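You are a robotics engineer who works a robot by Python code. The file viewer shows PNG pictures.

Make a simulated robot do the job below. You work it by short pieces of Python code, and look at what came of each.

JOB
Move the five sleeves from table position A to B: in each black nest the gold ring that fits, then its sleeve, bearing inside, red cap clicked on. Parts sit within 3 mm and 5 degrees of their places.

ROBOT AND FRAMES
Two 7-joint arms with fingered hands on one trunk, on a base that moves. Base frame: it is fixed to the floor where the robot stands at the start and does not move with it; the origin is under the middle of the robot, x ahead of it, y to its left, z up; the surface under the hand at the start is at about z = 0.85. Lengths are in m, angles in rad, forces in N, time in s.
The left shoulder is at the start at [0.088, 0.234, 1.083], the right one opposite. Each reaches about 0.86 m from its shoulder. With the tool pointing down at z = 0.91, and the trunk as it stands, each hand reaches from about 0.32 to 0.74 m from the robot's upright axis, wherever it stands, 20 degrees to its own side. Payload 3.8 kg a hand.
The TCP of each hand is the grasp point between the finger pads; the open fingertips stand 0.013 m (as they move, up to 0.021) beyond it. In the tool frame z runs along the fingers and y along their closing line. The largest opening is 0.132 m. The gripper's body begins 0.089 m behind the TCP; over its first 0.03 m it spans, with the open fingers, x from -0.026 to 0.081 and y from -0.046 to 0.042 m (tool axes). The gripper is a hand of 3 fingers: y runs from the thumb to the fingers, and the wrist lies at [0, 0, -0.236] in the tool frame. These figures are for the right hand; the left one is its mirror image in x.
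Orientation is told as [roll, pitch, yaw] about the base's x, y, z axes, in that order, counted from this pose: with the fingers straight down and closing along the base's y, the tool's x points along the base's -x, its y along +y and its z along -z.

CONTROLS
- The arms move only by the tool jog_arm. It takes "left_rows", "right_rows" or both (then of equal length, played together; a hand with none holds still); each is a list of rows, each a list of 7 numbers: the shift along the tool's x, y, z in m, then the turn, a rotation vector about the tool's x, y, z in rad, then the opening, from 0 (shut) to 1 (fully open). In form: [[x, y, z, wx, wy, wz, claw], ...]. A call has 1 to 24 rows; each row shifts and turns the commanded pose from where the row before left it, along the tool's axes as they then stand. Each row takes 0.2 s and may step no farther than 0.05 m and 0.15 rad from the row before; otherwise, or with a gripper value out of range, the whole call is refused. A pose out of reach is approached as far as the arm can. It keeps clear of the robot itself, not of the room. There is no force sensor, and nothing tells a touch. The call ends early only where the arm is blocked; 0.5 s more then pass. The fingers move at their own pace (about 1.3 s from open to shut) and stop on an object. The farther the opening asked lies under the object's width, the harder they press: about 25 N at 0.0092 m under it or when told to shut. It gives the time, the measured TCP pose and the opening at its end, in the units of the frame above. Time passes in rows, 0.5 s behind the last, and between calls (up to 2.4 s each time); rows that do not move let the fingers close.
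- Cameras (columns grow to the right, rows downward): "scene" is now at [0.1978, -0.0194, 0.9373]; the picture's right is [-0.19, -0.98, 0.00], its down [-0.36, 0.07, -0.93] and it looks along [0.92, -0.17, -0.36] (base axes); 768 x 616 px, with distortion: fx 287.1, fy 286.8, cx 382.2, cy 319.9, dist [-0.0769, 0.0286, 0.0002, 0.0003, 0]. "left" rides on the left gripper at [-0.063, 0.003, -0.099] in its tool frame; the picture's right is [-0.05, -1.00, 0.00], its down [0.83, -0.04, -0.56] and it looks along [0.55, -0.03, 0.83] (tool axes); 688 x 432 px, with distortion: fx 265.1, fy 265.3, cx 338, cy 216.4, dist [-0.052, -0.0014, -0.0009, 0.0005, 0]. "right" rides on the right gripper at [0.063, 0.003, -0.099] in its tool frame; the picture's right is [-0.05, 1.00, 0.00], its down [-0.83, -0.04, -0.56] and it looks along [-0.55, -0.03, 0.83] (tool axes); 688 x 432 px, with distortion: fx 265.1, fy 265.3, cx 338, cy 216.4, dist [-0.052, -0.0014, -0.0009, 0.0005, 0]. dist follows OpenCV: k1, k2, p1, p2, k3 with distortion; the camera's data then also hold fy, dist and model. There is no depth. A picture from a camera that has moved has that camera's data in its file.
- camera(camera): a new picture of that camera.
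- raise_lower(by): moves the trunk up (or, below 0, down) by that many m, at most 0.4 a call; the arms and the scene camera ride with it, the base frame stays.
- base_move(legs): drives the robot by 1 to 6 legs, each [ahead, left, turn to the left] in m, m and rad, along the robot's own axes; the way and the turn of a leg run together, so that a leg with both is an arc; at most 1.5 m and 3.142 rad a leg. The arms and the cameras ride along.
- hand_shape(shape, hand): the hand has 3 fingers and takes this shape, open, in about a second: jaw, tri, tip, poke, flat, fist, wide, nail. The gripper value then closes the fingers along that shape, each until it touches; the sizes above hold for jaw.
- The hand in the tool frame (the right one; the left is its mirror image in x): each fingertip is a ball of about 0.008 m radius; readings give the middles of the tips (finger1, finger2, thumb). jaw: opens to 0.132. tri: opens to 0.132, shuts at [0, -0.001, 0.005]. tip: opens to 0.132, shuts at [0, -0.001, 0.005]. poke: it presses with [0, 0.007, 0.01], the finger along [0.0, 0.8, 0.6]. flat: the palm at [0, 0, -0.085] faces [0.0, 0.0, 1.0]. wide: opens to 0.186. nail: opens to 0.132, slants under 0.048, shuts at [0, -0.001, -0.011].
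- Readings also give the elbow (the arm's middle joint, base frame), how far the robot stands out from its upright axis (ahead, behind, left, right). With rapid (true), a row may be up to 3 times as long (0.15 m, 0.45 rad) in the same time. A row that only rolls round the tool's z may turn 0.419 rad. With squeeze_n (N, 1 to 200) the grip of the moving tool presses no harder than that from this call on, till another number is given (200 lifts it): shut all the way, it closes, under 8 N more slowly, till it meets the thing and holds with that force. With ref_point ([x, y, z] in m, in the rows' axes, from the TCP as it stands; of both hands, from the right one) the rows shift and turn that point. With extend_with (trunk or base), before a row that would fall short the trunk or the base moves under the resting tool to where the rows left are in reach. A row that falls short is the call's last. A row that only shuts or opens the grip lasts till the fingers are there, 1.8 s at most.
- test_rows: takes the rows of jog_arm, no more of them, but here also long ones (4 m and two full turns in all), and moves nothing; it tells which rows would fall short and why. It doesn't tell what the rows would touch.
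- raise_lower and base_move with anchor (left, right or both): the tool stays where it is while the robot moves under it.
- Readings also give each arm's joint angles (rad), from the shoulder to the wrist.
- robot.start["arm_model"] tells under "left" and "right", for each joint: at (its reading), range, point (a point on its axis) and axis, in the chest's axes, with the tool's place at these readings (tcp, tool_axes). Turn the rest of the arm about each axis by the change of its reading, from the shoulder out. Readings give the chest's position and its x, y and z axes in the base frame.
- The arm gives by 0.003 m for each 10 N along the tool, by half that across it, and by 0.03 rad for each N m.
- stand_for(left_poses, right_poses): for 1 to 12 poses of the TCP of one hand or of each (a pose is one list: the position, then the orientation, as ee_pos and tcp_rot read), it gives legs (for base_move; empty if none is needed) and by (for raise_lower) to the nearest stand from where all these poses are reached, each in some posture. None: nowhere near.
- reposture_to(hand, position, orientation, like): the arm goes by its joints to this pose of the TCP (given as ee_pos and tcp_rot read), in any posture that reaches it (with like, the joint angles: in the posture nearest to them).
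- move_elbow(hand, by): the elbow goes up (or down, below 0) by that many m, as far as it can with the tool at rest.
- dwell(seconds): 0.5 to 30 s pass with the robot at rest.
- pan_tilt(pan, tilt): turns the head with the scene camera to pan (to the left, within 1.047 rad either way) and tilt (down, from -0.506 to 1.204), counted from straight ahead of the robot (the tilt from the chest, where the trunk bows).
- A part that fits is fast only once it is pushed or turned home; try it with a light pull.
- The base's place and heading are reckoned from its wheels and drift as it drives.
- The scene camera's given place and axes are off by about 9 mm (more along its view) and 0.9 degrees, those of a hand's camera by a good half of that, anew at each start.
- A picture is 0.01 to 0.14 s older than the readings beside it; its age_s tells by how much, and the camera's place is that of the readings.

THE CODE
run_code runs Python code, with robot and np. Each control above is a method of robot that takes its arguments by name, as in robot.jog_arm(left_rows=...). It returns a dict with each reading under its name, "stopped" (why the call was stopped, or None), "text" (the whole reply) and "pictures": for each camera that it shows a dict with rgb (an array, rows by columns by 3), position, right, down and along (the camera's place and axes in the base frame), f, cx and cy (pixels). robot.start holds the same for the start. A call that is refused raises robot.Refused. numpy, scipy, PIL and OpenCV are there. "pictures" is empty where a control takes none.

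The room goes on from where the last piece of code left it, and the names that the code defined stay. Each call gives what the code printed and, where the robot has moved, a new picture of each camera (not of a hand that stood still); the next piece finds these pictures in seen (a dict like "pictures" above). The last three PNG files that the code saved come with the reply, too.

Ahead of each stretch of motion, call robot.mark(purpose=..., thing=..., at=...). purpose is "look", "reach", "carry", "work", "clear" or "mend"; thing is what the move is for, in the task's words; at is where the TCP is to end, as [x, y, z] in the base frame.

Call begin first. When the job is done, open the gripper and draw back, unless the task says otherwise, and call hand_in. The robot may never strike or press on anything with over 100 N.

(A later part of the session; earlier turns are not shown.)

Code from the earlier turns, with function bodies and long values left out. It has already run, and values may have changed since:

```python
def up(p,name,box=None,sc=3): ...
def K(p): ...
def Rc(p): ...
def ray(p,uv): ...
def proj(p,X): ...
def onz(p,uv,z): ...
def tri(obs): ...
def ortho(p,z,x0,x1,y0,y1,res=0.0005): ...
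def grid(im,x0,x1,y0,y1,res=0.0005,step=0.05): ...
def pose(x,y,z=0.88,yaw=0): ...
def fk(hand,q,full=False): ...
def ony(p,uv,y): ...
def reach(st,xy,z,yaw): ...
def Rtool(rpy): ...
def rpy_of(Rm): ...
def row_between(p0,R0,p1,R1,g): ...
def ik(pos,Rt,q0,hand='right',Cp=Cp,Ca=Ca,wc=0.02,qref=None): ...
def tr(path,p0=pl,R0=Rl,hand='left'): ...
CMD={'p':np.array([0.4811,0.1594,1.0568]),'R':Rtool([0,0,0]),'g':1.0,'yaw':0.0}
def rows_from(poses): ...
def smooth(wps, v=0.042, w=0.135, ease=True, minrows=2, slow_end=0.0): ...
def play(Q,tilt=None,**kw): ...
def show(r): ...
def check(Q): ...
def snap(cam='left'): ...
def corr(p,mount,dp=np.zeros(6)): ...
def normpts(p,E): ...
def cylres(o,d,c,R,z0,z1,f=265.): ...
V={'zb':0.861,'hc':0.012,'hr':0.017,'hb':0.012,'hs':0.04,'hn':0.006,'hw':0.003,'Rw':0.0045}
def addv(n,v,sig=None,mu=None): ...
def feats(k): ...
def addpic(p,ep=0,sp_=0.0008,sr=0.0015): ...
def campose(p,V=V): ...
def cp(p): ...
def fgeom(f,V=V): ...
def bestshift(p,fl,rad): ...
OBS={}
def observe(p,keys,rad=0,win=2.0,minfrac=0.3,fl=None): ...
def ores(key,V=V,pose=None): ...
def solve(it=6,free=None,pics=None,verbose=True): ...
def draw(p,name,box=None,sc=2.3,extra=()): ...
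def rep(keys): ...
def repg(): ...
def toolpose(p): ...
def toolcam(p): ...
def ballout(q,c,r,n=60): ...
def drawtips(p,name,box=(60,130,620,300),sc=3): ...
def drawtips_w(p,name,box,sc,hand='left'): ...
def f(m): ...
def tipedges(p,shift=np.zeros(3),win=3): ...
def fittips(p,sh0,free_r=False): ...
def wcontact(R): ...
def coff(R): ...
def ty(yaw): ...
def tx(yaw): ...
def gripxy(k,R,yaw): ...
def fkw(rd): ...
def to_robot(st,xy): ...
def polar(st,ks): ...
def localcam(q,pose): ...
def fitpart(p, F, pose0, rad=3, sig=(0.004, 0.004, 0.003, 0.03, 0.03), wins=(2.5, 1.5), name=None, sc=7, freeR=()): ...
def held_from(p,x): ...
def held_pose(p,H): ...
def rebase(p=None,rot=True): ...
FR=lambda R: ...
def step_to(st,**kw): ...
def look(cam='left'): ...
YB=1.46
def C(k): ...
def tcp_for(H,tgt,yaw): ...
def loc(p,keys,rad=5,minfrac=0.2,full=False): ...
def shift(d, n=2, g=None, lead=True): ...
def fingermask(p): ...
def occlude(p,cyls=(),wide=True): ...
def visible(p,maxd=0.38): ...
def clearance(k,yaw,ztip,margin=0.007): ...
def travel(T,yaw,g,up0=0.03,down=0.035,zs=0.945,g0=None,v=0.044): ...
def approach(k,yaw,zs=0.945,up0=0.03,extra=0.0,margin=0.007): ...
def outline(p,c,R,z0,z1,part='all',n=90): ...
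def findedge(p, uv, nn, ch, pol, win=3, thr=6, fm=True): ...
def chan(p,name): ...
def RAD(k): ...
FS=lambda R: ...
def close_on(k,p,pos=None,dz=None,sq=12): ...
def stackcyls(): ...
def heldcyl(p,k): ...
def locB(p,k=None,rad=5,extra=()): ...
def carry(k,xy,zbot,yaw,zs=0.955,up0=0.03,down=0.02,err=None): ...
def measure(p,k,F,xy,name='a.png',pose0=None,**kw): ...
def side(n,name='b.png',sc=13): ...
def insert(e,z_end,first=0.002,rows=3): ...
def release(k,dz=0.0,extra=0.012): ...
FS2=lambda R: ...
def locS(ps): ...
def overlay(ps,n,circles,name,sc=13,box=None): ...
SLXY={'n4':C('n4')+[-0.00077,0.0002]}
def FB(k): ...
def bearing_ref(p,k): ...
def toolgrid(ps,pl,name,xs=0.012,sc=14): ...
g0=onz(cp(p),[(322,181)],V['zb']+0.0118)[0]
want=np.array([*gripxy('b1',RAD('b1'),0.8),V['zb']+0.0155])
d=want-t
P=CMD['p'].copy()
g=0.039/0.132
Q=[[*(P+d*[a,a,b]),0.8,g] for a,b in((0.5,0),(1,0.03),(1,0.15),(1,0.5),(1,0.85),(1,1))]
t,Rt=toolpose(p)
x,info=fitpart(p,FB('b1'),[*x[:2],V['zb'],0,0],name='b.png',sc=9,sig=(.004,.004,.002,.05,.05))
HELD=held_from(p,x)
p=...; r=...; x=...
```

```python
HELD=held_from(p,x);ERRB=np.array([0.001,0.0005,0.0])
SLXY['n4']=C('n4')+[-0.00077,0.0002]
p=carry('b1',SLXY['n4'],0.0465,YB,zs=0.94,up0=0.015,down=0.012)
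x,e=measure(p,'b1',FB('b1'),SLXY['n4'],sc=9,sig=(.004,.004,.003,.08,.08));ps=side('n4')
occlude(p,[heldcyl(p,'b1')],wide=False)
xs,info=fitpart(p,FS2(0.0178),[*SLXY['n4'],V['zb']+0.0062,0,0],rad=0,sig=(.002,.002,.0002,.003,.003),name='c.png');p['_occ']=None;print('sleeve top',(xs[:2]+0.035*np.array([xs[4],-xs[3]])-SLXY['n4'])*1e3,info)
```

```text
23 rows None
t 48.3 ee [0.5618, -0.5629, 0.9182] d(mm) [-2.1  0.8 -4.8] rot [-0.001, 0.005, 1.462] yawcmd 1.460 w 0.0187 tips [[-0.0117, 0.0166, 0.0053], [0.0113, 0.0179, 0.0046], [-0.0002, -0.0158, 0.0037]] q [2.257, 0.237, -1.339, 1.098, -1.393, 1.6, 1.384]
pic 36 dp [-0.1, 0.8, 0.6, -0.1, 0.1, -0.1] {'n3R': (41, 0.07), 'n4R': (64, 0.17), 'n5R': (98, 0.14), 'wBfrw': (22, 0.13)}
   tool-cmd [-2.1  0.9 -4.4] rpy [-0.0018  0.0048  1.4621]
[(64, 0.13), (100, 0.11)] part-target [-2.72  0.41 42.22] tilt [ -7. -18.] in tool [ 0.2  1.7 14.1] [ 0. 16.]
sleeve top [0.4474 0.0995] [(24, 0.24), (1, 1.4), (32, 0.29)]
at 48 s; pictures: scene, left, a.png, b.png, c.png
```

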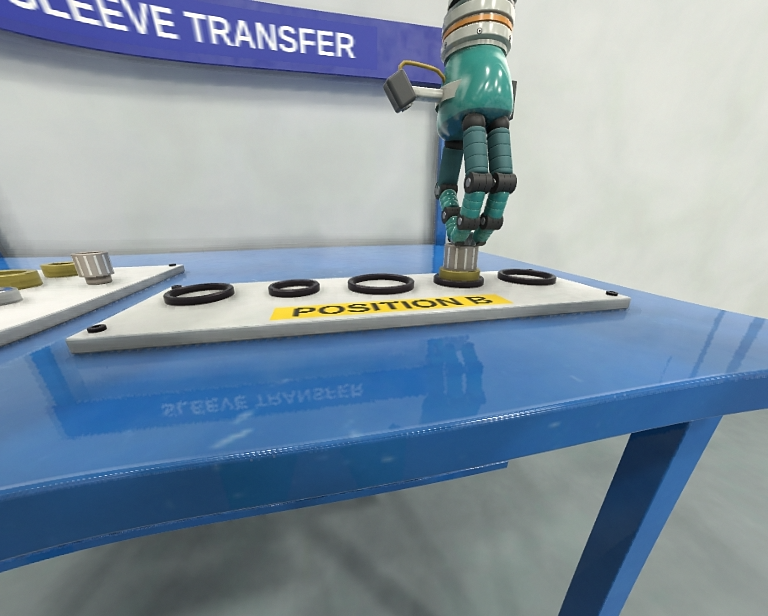

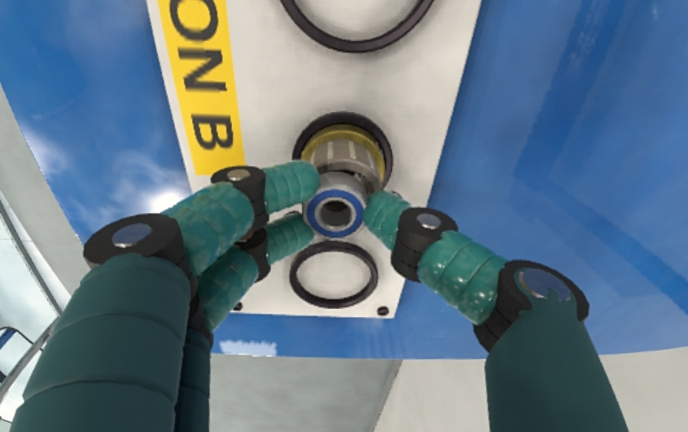

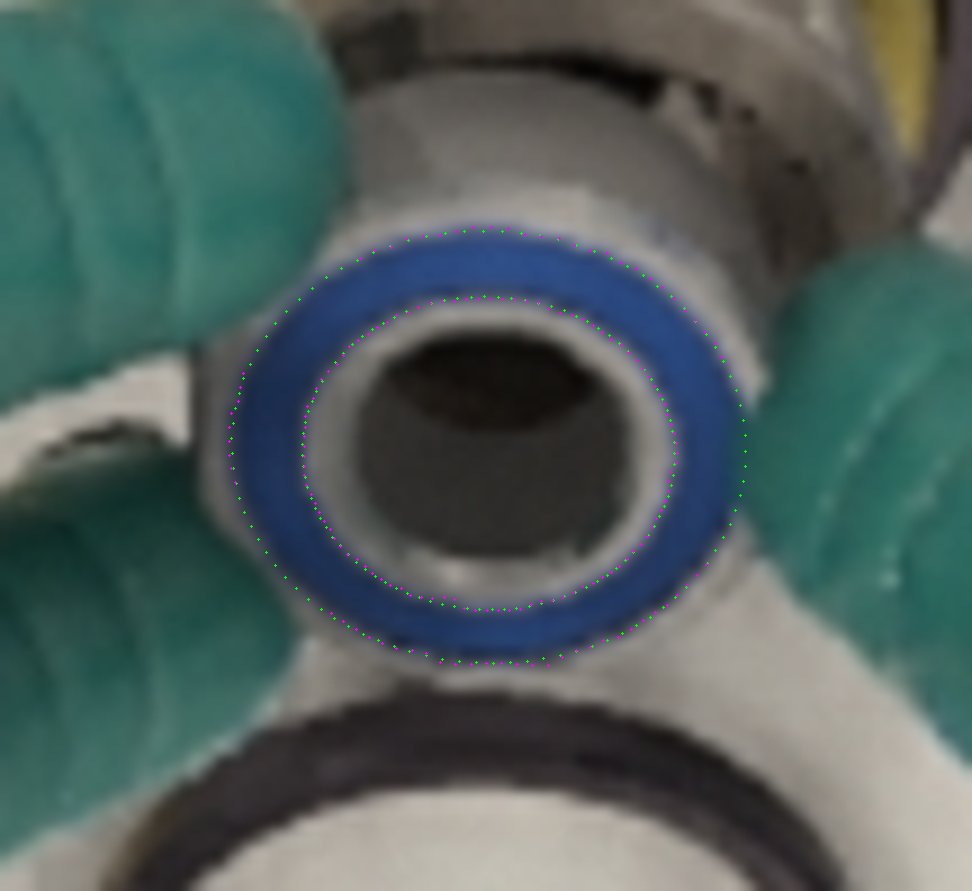

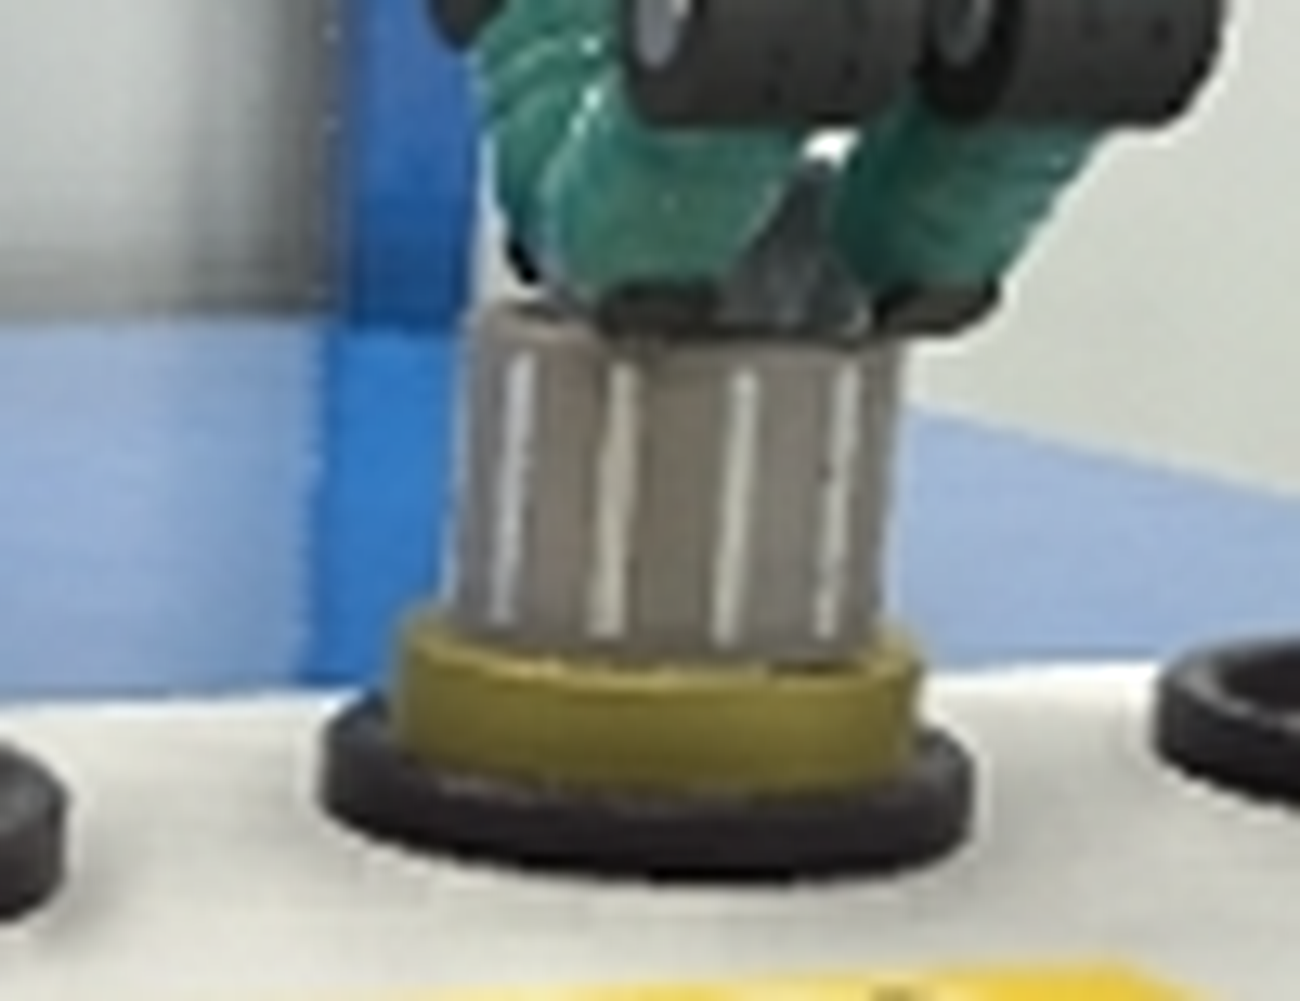

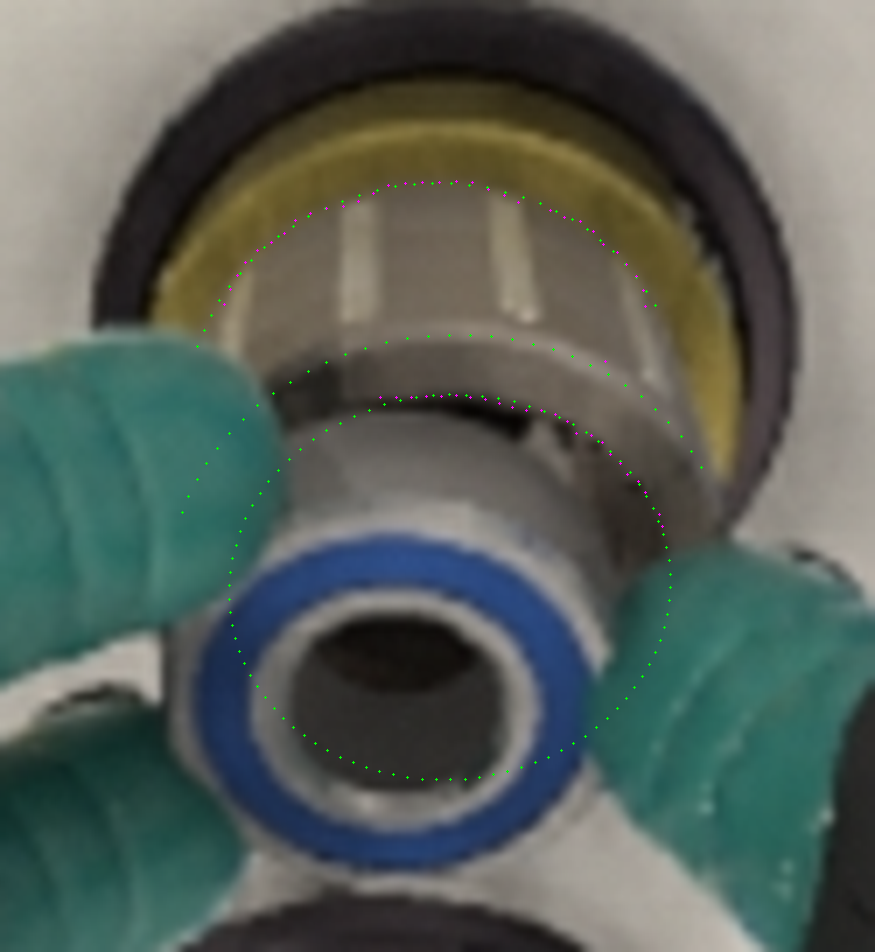

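```python
def sleeve_top(p,n,k,held,name='c.png'):
    occlude(p,[heldcyl(p,held)] if held else [],wide=False)
    xs,info=fitpart(p,FS2(RAD(k)),[*SLXY[n],V['zb']+0.0062,0,0],rad=0,sig=(.002,.002,.0002,.003,.003),name=name);p['_occ']=None
    top=xs[:2]+0.035*np.array([xs[4],-xs[3]]);print('sleeve top - stored',((top-SLXY[n])*1e3).round(2),info);return top
HELD=held_from(p,x);top=xs[:2]+0.035*np.array([xs[4],-xs[3]]);d=top-x[:2]
r=play(shift([d[0],d[1],0.0005],2,lead=False))
p=look();locB(p,'b1');x,e=measure(p,'b1',FB('b1'),SLXY['n4'],sc=9,sig=(.004,.004,.003,.08,.08));top=sleeve_top(p,'n4','s5','b1');print('bearing - top',(x[:2]-top)*1e3);ps=side('n4')
```

```text
t 49.0 ee [0.566, -0.5624, 0.9199] d(mm) [-1.   1.6 -3.6] rot [-0.004, 0.008, 1.464] yawcmd 1.460 w 0.0187 tips [[-0.0117, 0.0166, 0.0053], [0.0113, 0.0179, 0.0046], [-0.0002, -0.0158, 0.0037]] q [2.258, 0.236, -1.337, 1.08, -1.395, 1.602, 1.368]
pic 38 dp [-1.3, -1.2, 0.0, -0.8, 1.0, 0.3] {'n3R': (42, 0.08), 'n4R': (67, 0.12), 'n5R': (90, 0.17), 'wBfrw': (22, 0.13)}
   tool-cmd [-1.2  1.1 -3.3] rpy [-0.0022  0.0055  1.4631]
[(64, 0.13), (100, 0.12)] part-target [ 1.35  0.31 43.79] tilt [ -9. -18.] in tool [ 0.2  1.7 14.2] [-1. 16.]
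sleeve top - stored [0.52 0.04] [(17, 0.2), (1, 1.31), (33, 0.2)]
bearing - top [0.8297 0.266 ]
at 49 s; pictures: scene, left, a.png, c.png, b.png
```

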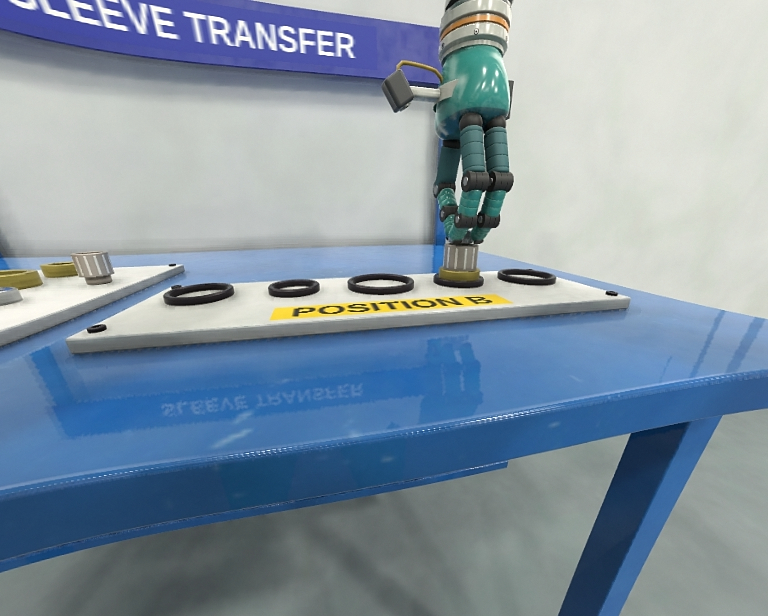

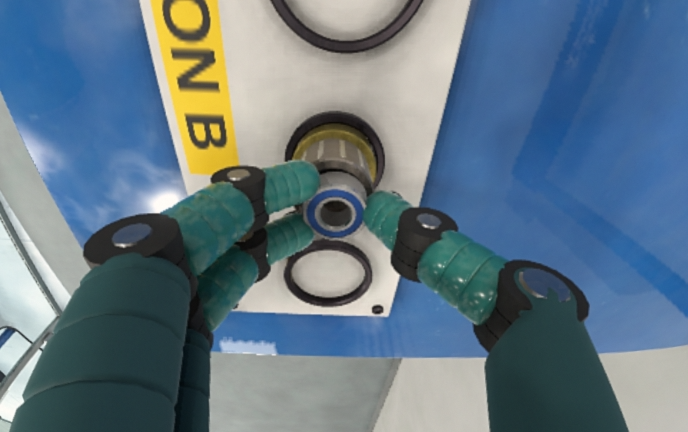

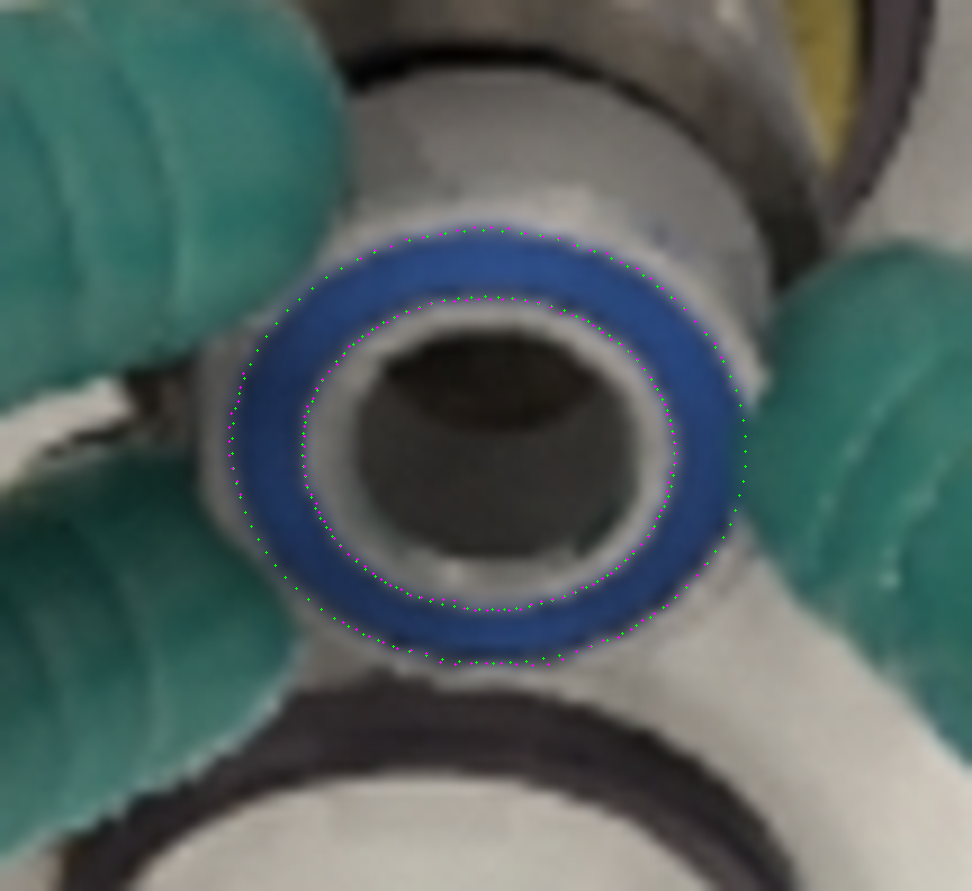

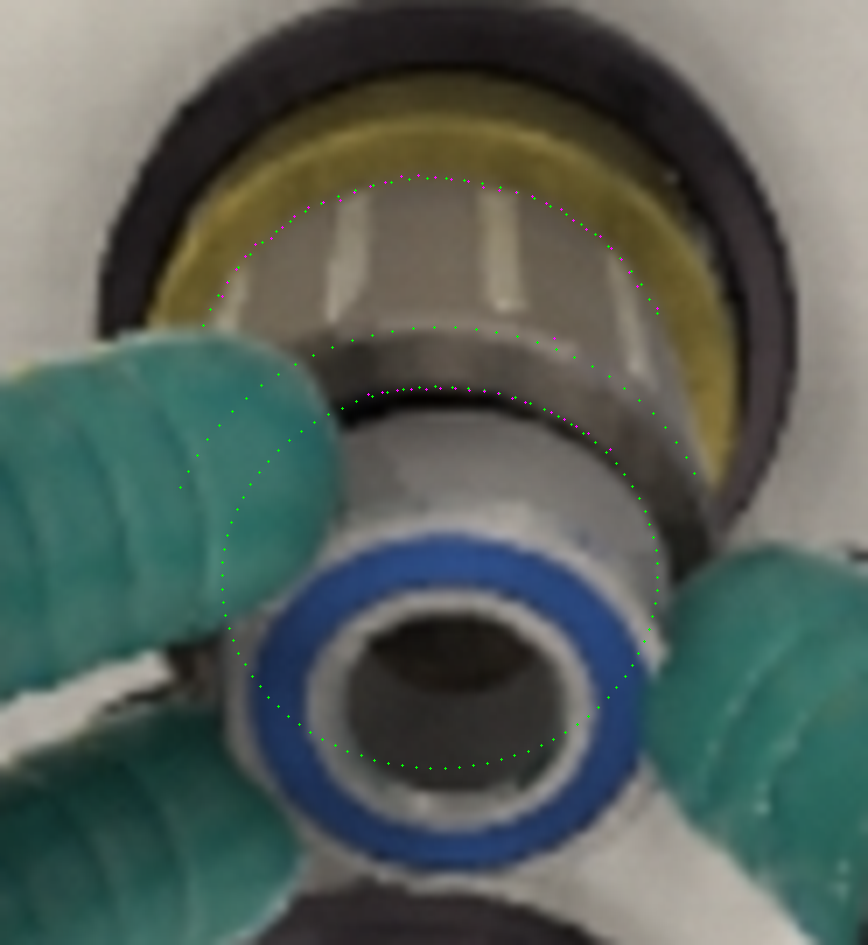

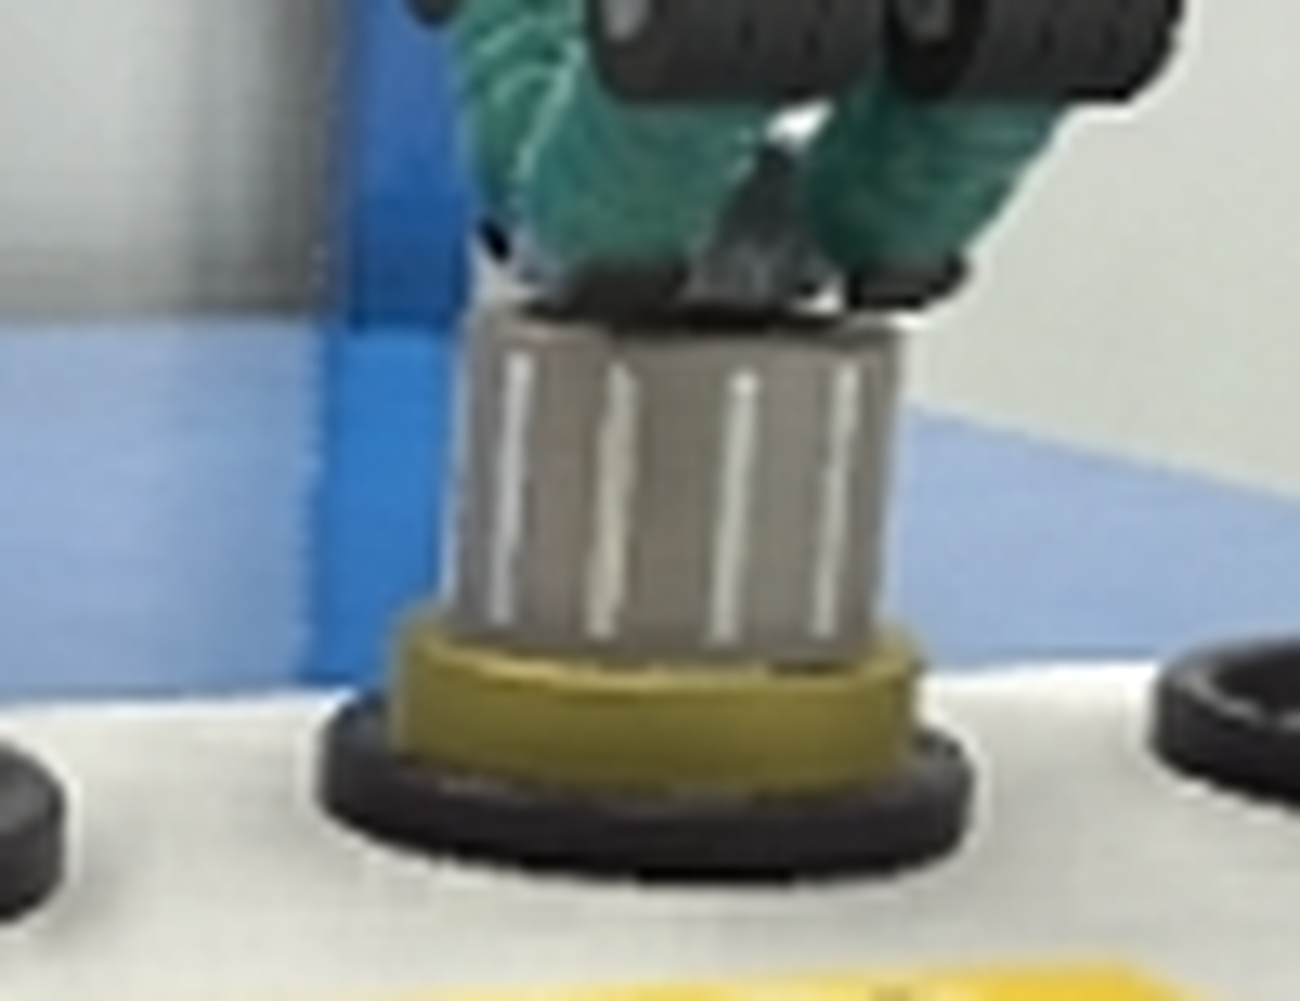

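```python
r=play(shift([-0.00072,-0.0003,-0.0032],2))
p=look();locB(p,'b1');x,e=measure(p,'b1',FB('b1'),SLXY['n4'],sc=9,sig=(.004,.004,.003,.08,.08));top=sleeve_top(p,'n4','s5','b1');print('bearing - top',(x[:2]-top)*1e3);ps=side('n4')
```

```text
t 49.7 ee [0.566, -0.5645, 0.9185] d(mm) [-0.3 -0.2 -1.8] rot [0.0, 0.008, 1.464] yawcmd 1.460 w 0.0187 tips [[-0.0117, 0.0166, 0.0053], [0.0113, 0.0179, 0.0046], [-0.0002, -0.0158, 0.0037]] q [2.257, 0.232, -1.339, 1.079, -1.395, 1.6, 1.37]
pic 40 dp [0.3, 0.4, -0.3, 0.1, -0.0, 0.6] {'n3R': (41, 0.09), 'n4R': (66, 0.16), 'n5R': (90, 0.14), 'wBfrw': (22, 0.12)}
   tool-cmd [-1.1  0.4 -0.9] rpy [-0.0021  0.005   1.4624]
[(64, 0.11), (100, 0.1)] part-target [ 0.74 -0.75 42.94] tilt [ -6. -19.] in tool [ 0.2  1.7 14.1] [ 1. 17.]
sleeve top - stored [0.33 0.05] [(25, 0.22), (34, 0.29)]
bearing - top [ 0.404  -0.7944]
at 50 s; pictures: scene, a.png, c.png, b.png
```

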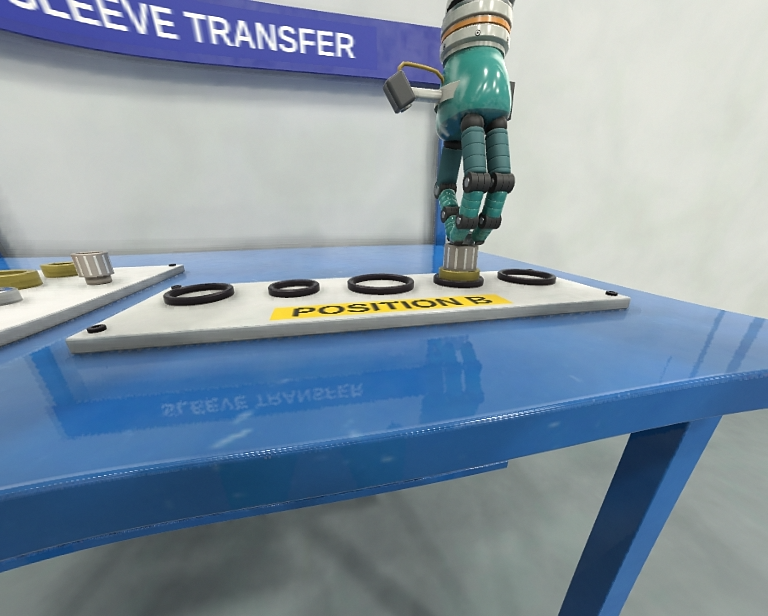

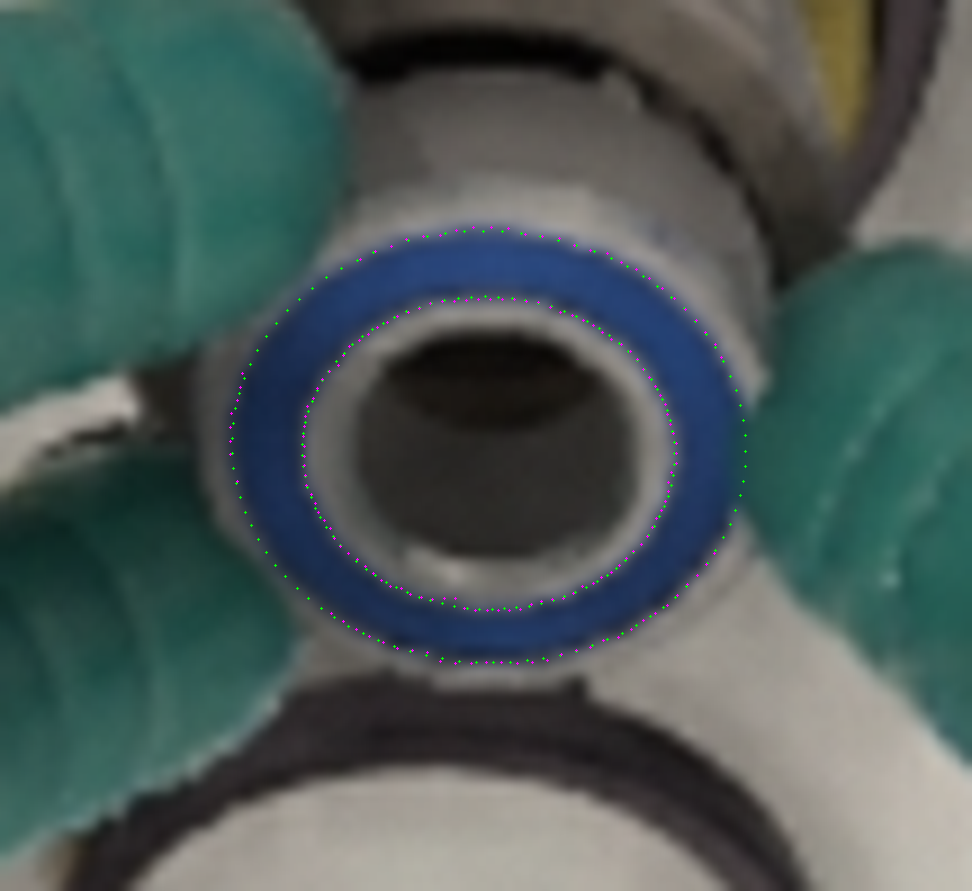

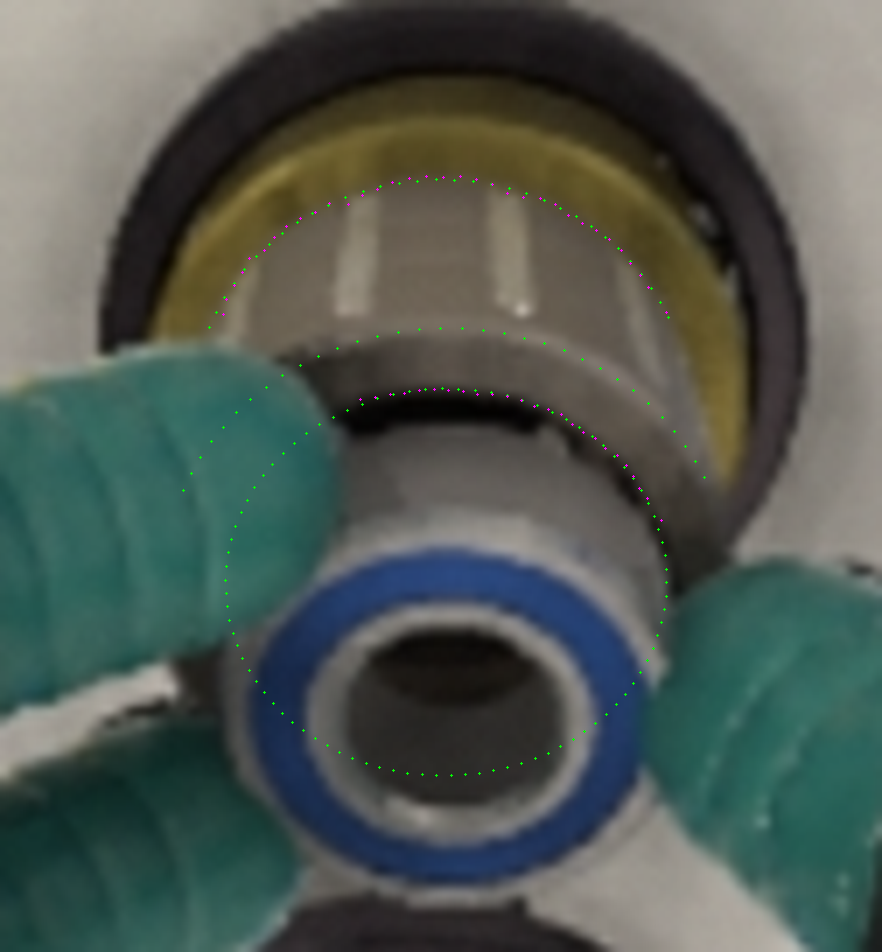

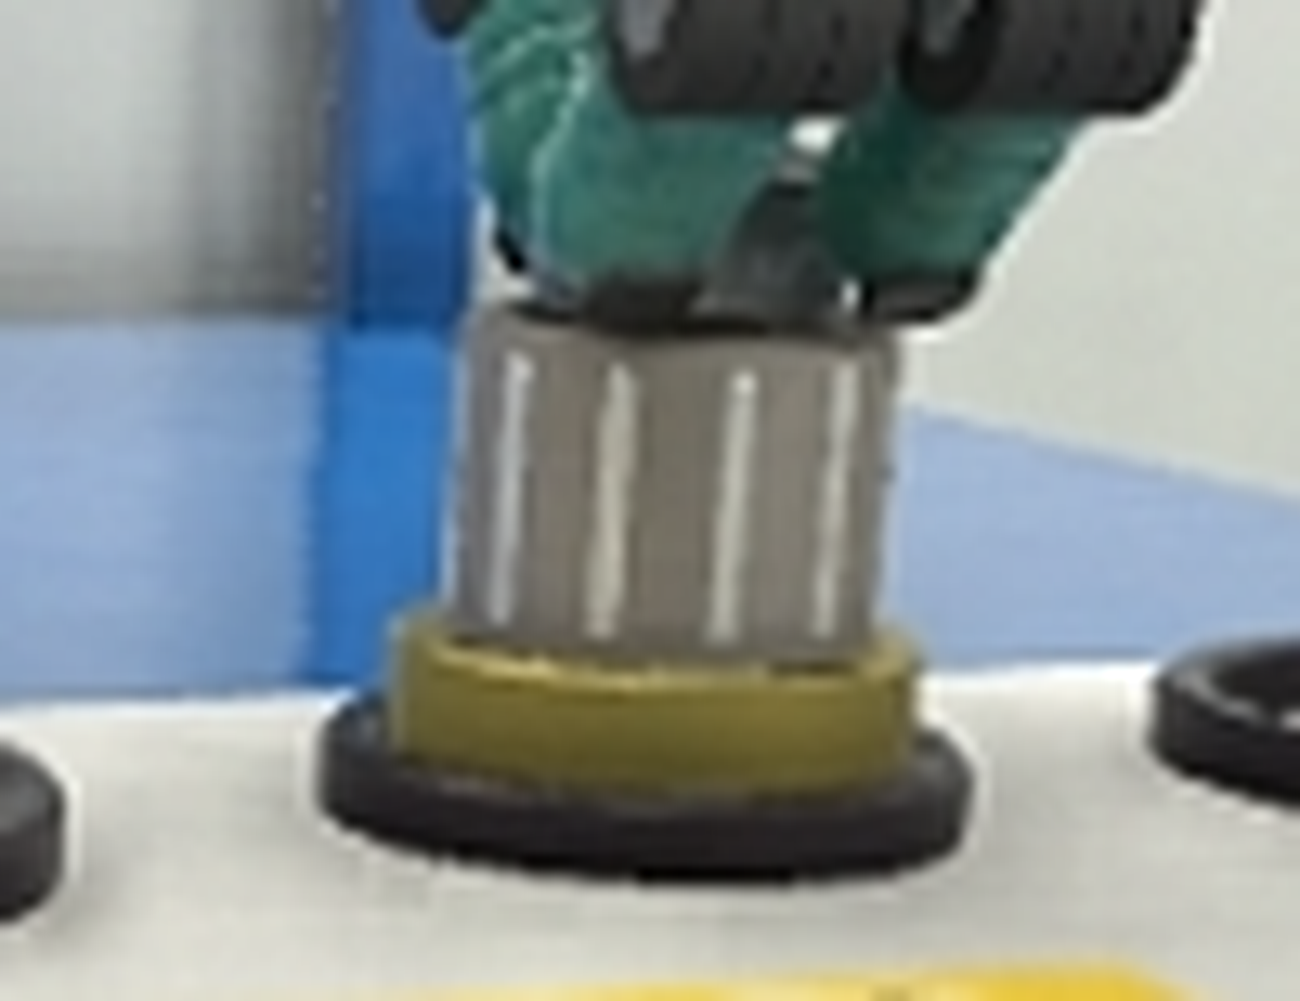

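```python
r=play(shift([-0.0003,0.0009,-0.0022],2))
p=look();locB(p,'b1');x,e=measure(p,'b1',FB('b1'),SLXY['n4'],sc=9,sig=(.004,.004,.003,.08,.08));top=sleeve_top(p,'n4','s5','b1');print('bearing - top',(x[:2]-top)*1e3);ps=side('n4')
```

```text
t 50.4 ee [0.565, -0.5627, 0.9175] d(mm) [-1.   0.7 -0.6] rot [0.0, 0.008, 1.464] yawcmd 1.460 w 0.0187 tips [[-0.0117, 0.0166, 0.0053], [0.0113, 0.0179, 0.0046], [0.0004, -0.0177, 0.0045]] q [2.255, 0.237, -1.339, 1.087, -1.396, 1.599, 1.372]
pic 42 dp [0.3, -0.6, -0.3, -0.1, 0.1, -0.2] {'n3R': (42, 0.06), 'n4R': (65, 0.15), 'n5R': (95, 0.12), 'wBfrw': (22, 0.15)}
   tool-cmd [-0.8  0.6  0.4] rpy [-0.0025  0.0047  1.4618]
[(64, 0.13), (100, 0.11)] part-target [ 0.67  0.46 42.14] tilt [ -4. -15.] in tool [ 0.2  1.6 14.1] [ 2. 13.]
sleeve top - stored [-0.08  0.16] [(9, 0.11), (1, 1.22), (33, 0.18)]
bearing - top [0.7527 0.2941]
at 50 s; pictures: scene, a.png, c.png, b.png
```

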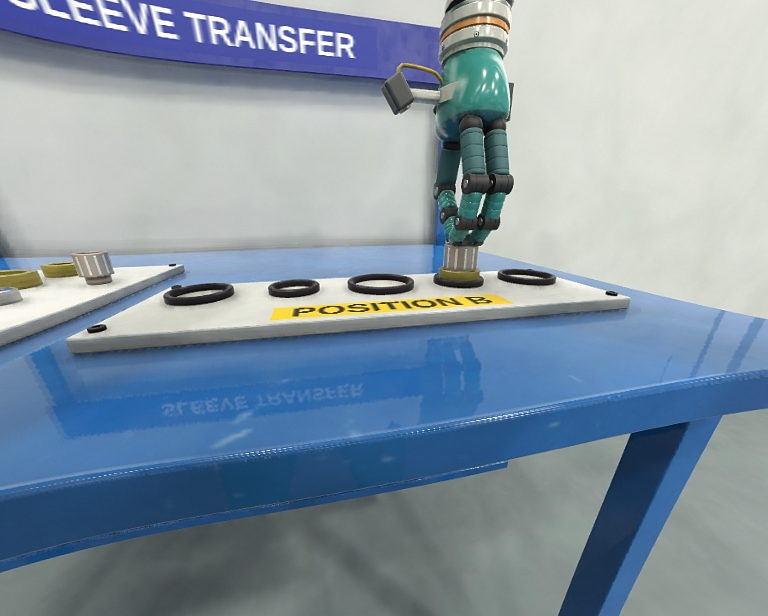

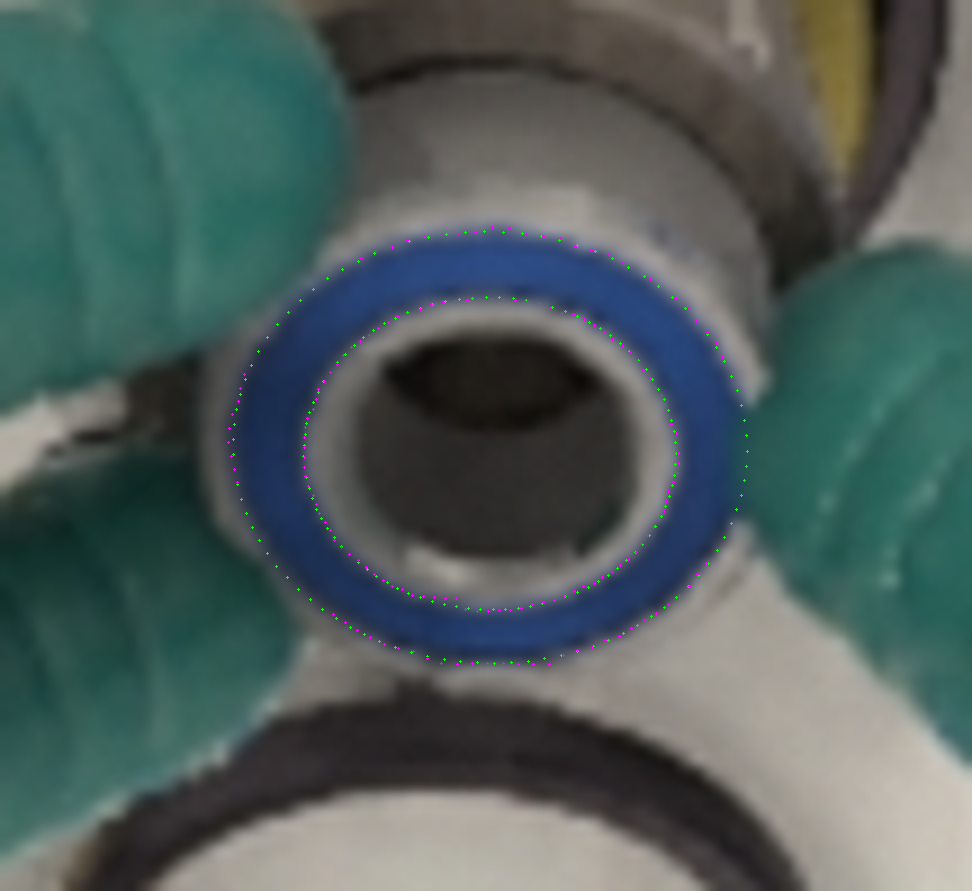

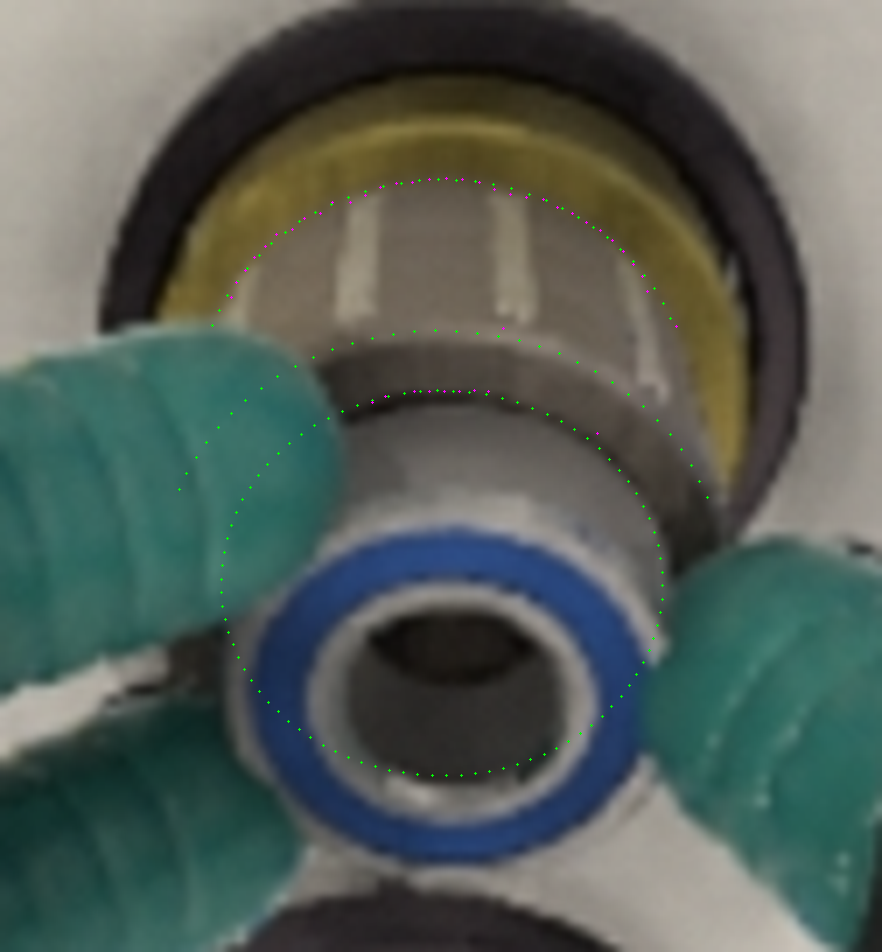

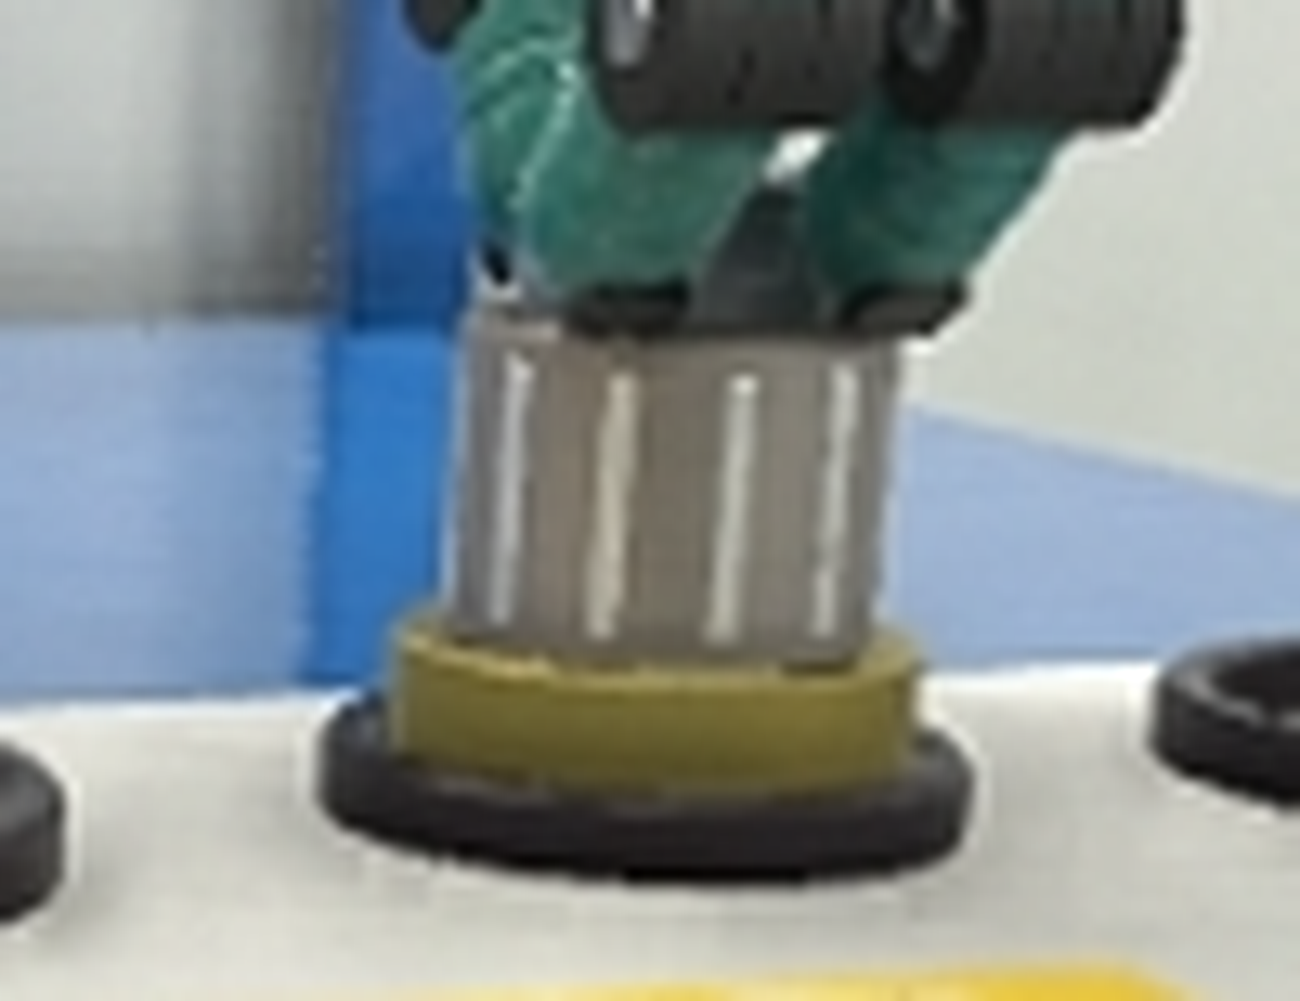

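```python
p=release('b1');locB(p)
x,e=measure(p,'b1',FB('b1'),SLXY['n4'],sc=9,sig=(.004,.004,.01,.08,.08),pose0=[*SLXY['n4'],V['zb']+0.027,0,0],rad=8);ps=side('n4');up(p,'c.png',(280,100,400,260),7)
```

```text
t 51.7 ee [0.5658, -0.5644, 0.9174] d(mm) [-0.2 -1.  -0.7] rot [-0.002, 0.005, 1.463] yawcmd 1.460 w 0.0382 tips [[-0.0121, 0.0273, 0.0052], [0.0112, 0.0266, 0.0049], [0.0003, -0.0269, 0.0035]] q [2.253, 0.236, -1.34, 1.087, -1.396, 1.597, 1.372]
pic 44 dp [-0.7, -0.2, 0.1, -0.5, 0.5, 0.0] {'n3R': (42, 0.06), 'n4R': (67, 0.18), 'n5R': (120, 0.15), 'wBfrw': (22, 0.14)}
   tool-cmd [-0.9  0.7 -0.8] rpy [-0.0018  0.0041  1.4625]
[(37, 0.4), (41, 0.38)] part-target [-3.79 -7.82 24.06] tilt [-150.   53.] in tool [ 8.8  5.1 31. ] [-151.  -38.]
at 52 s; pictures: scene, left, a.png, b.png, c.png
```

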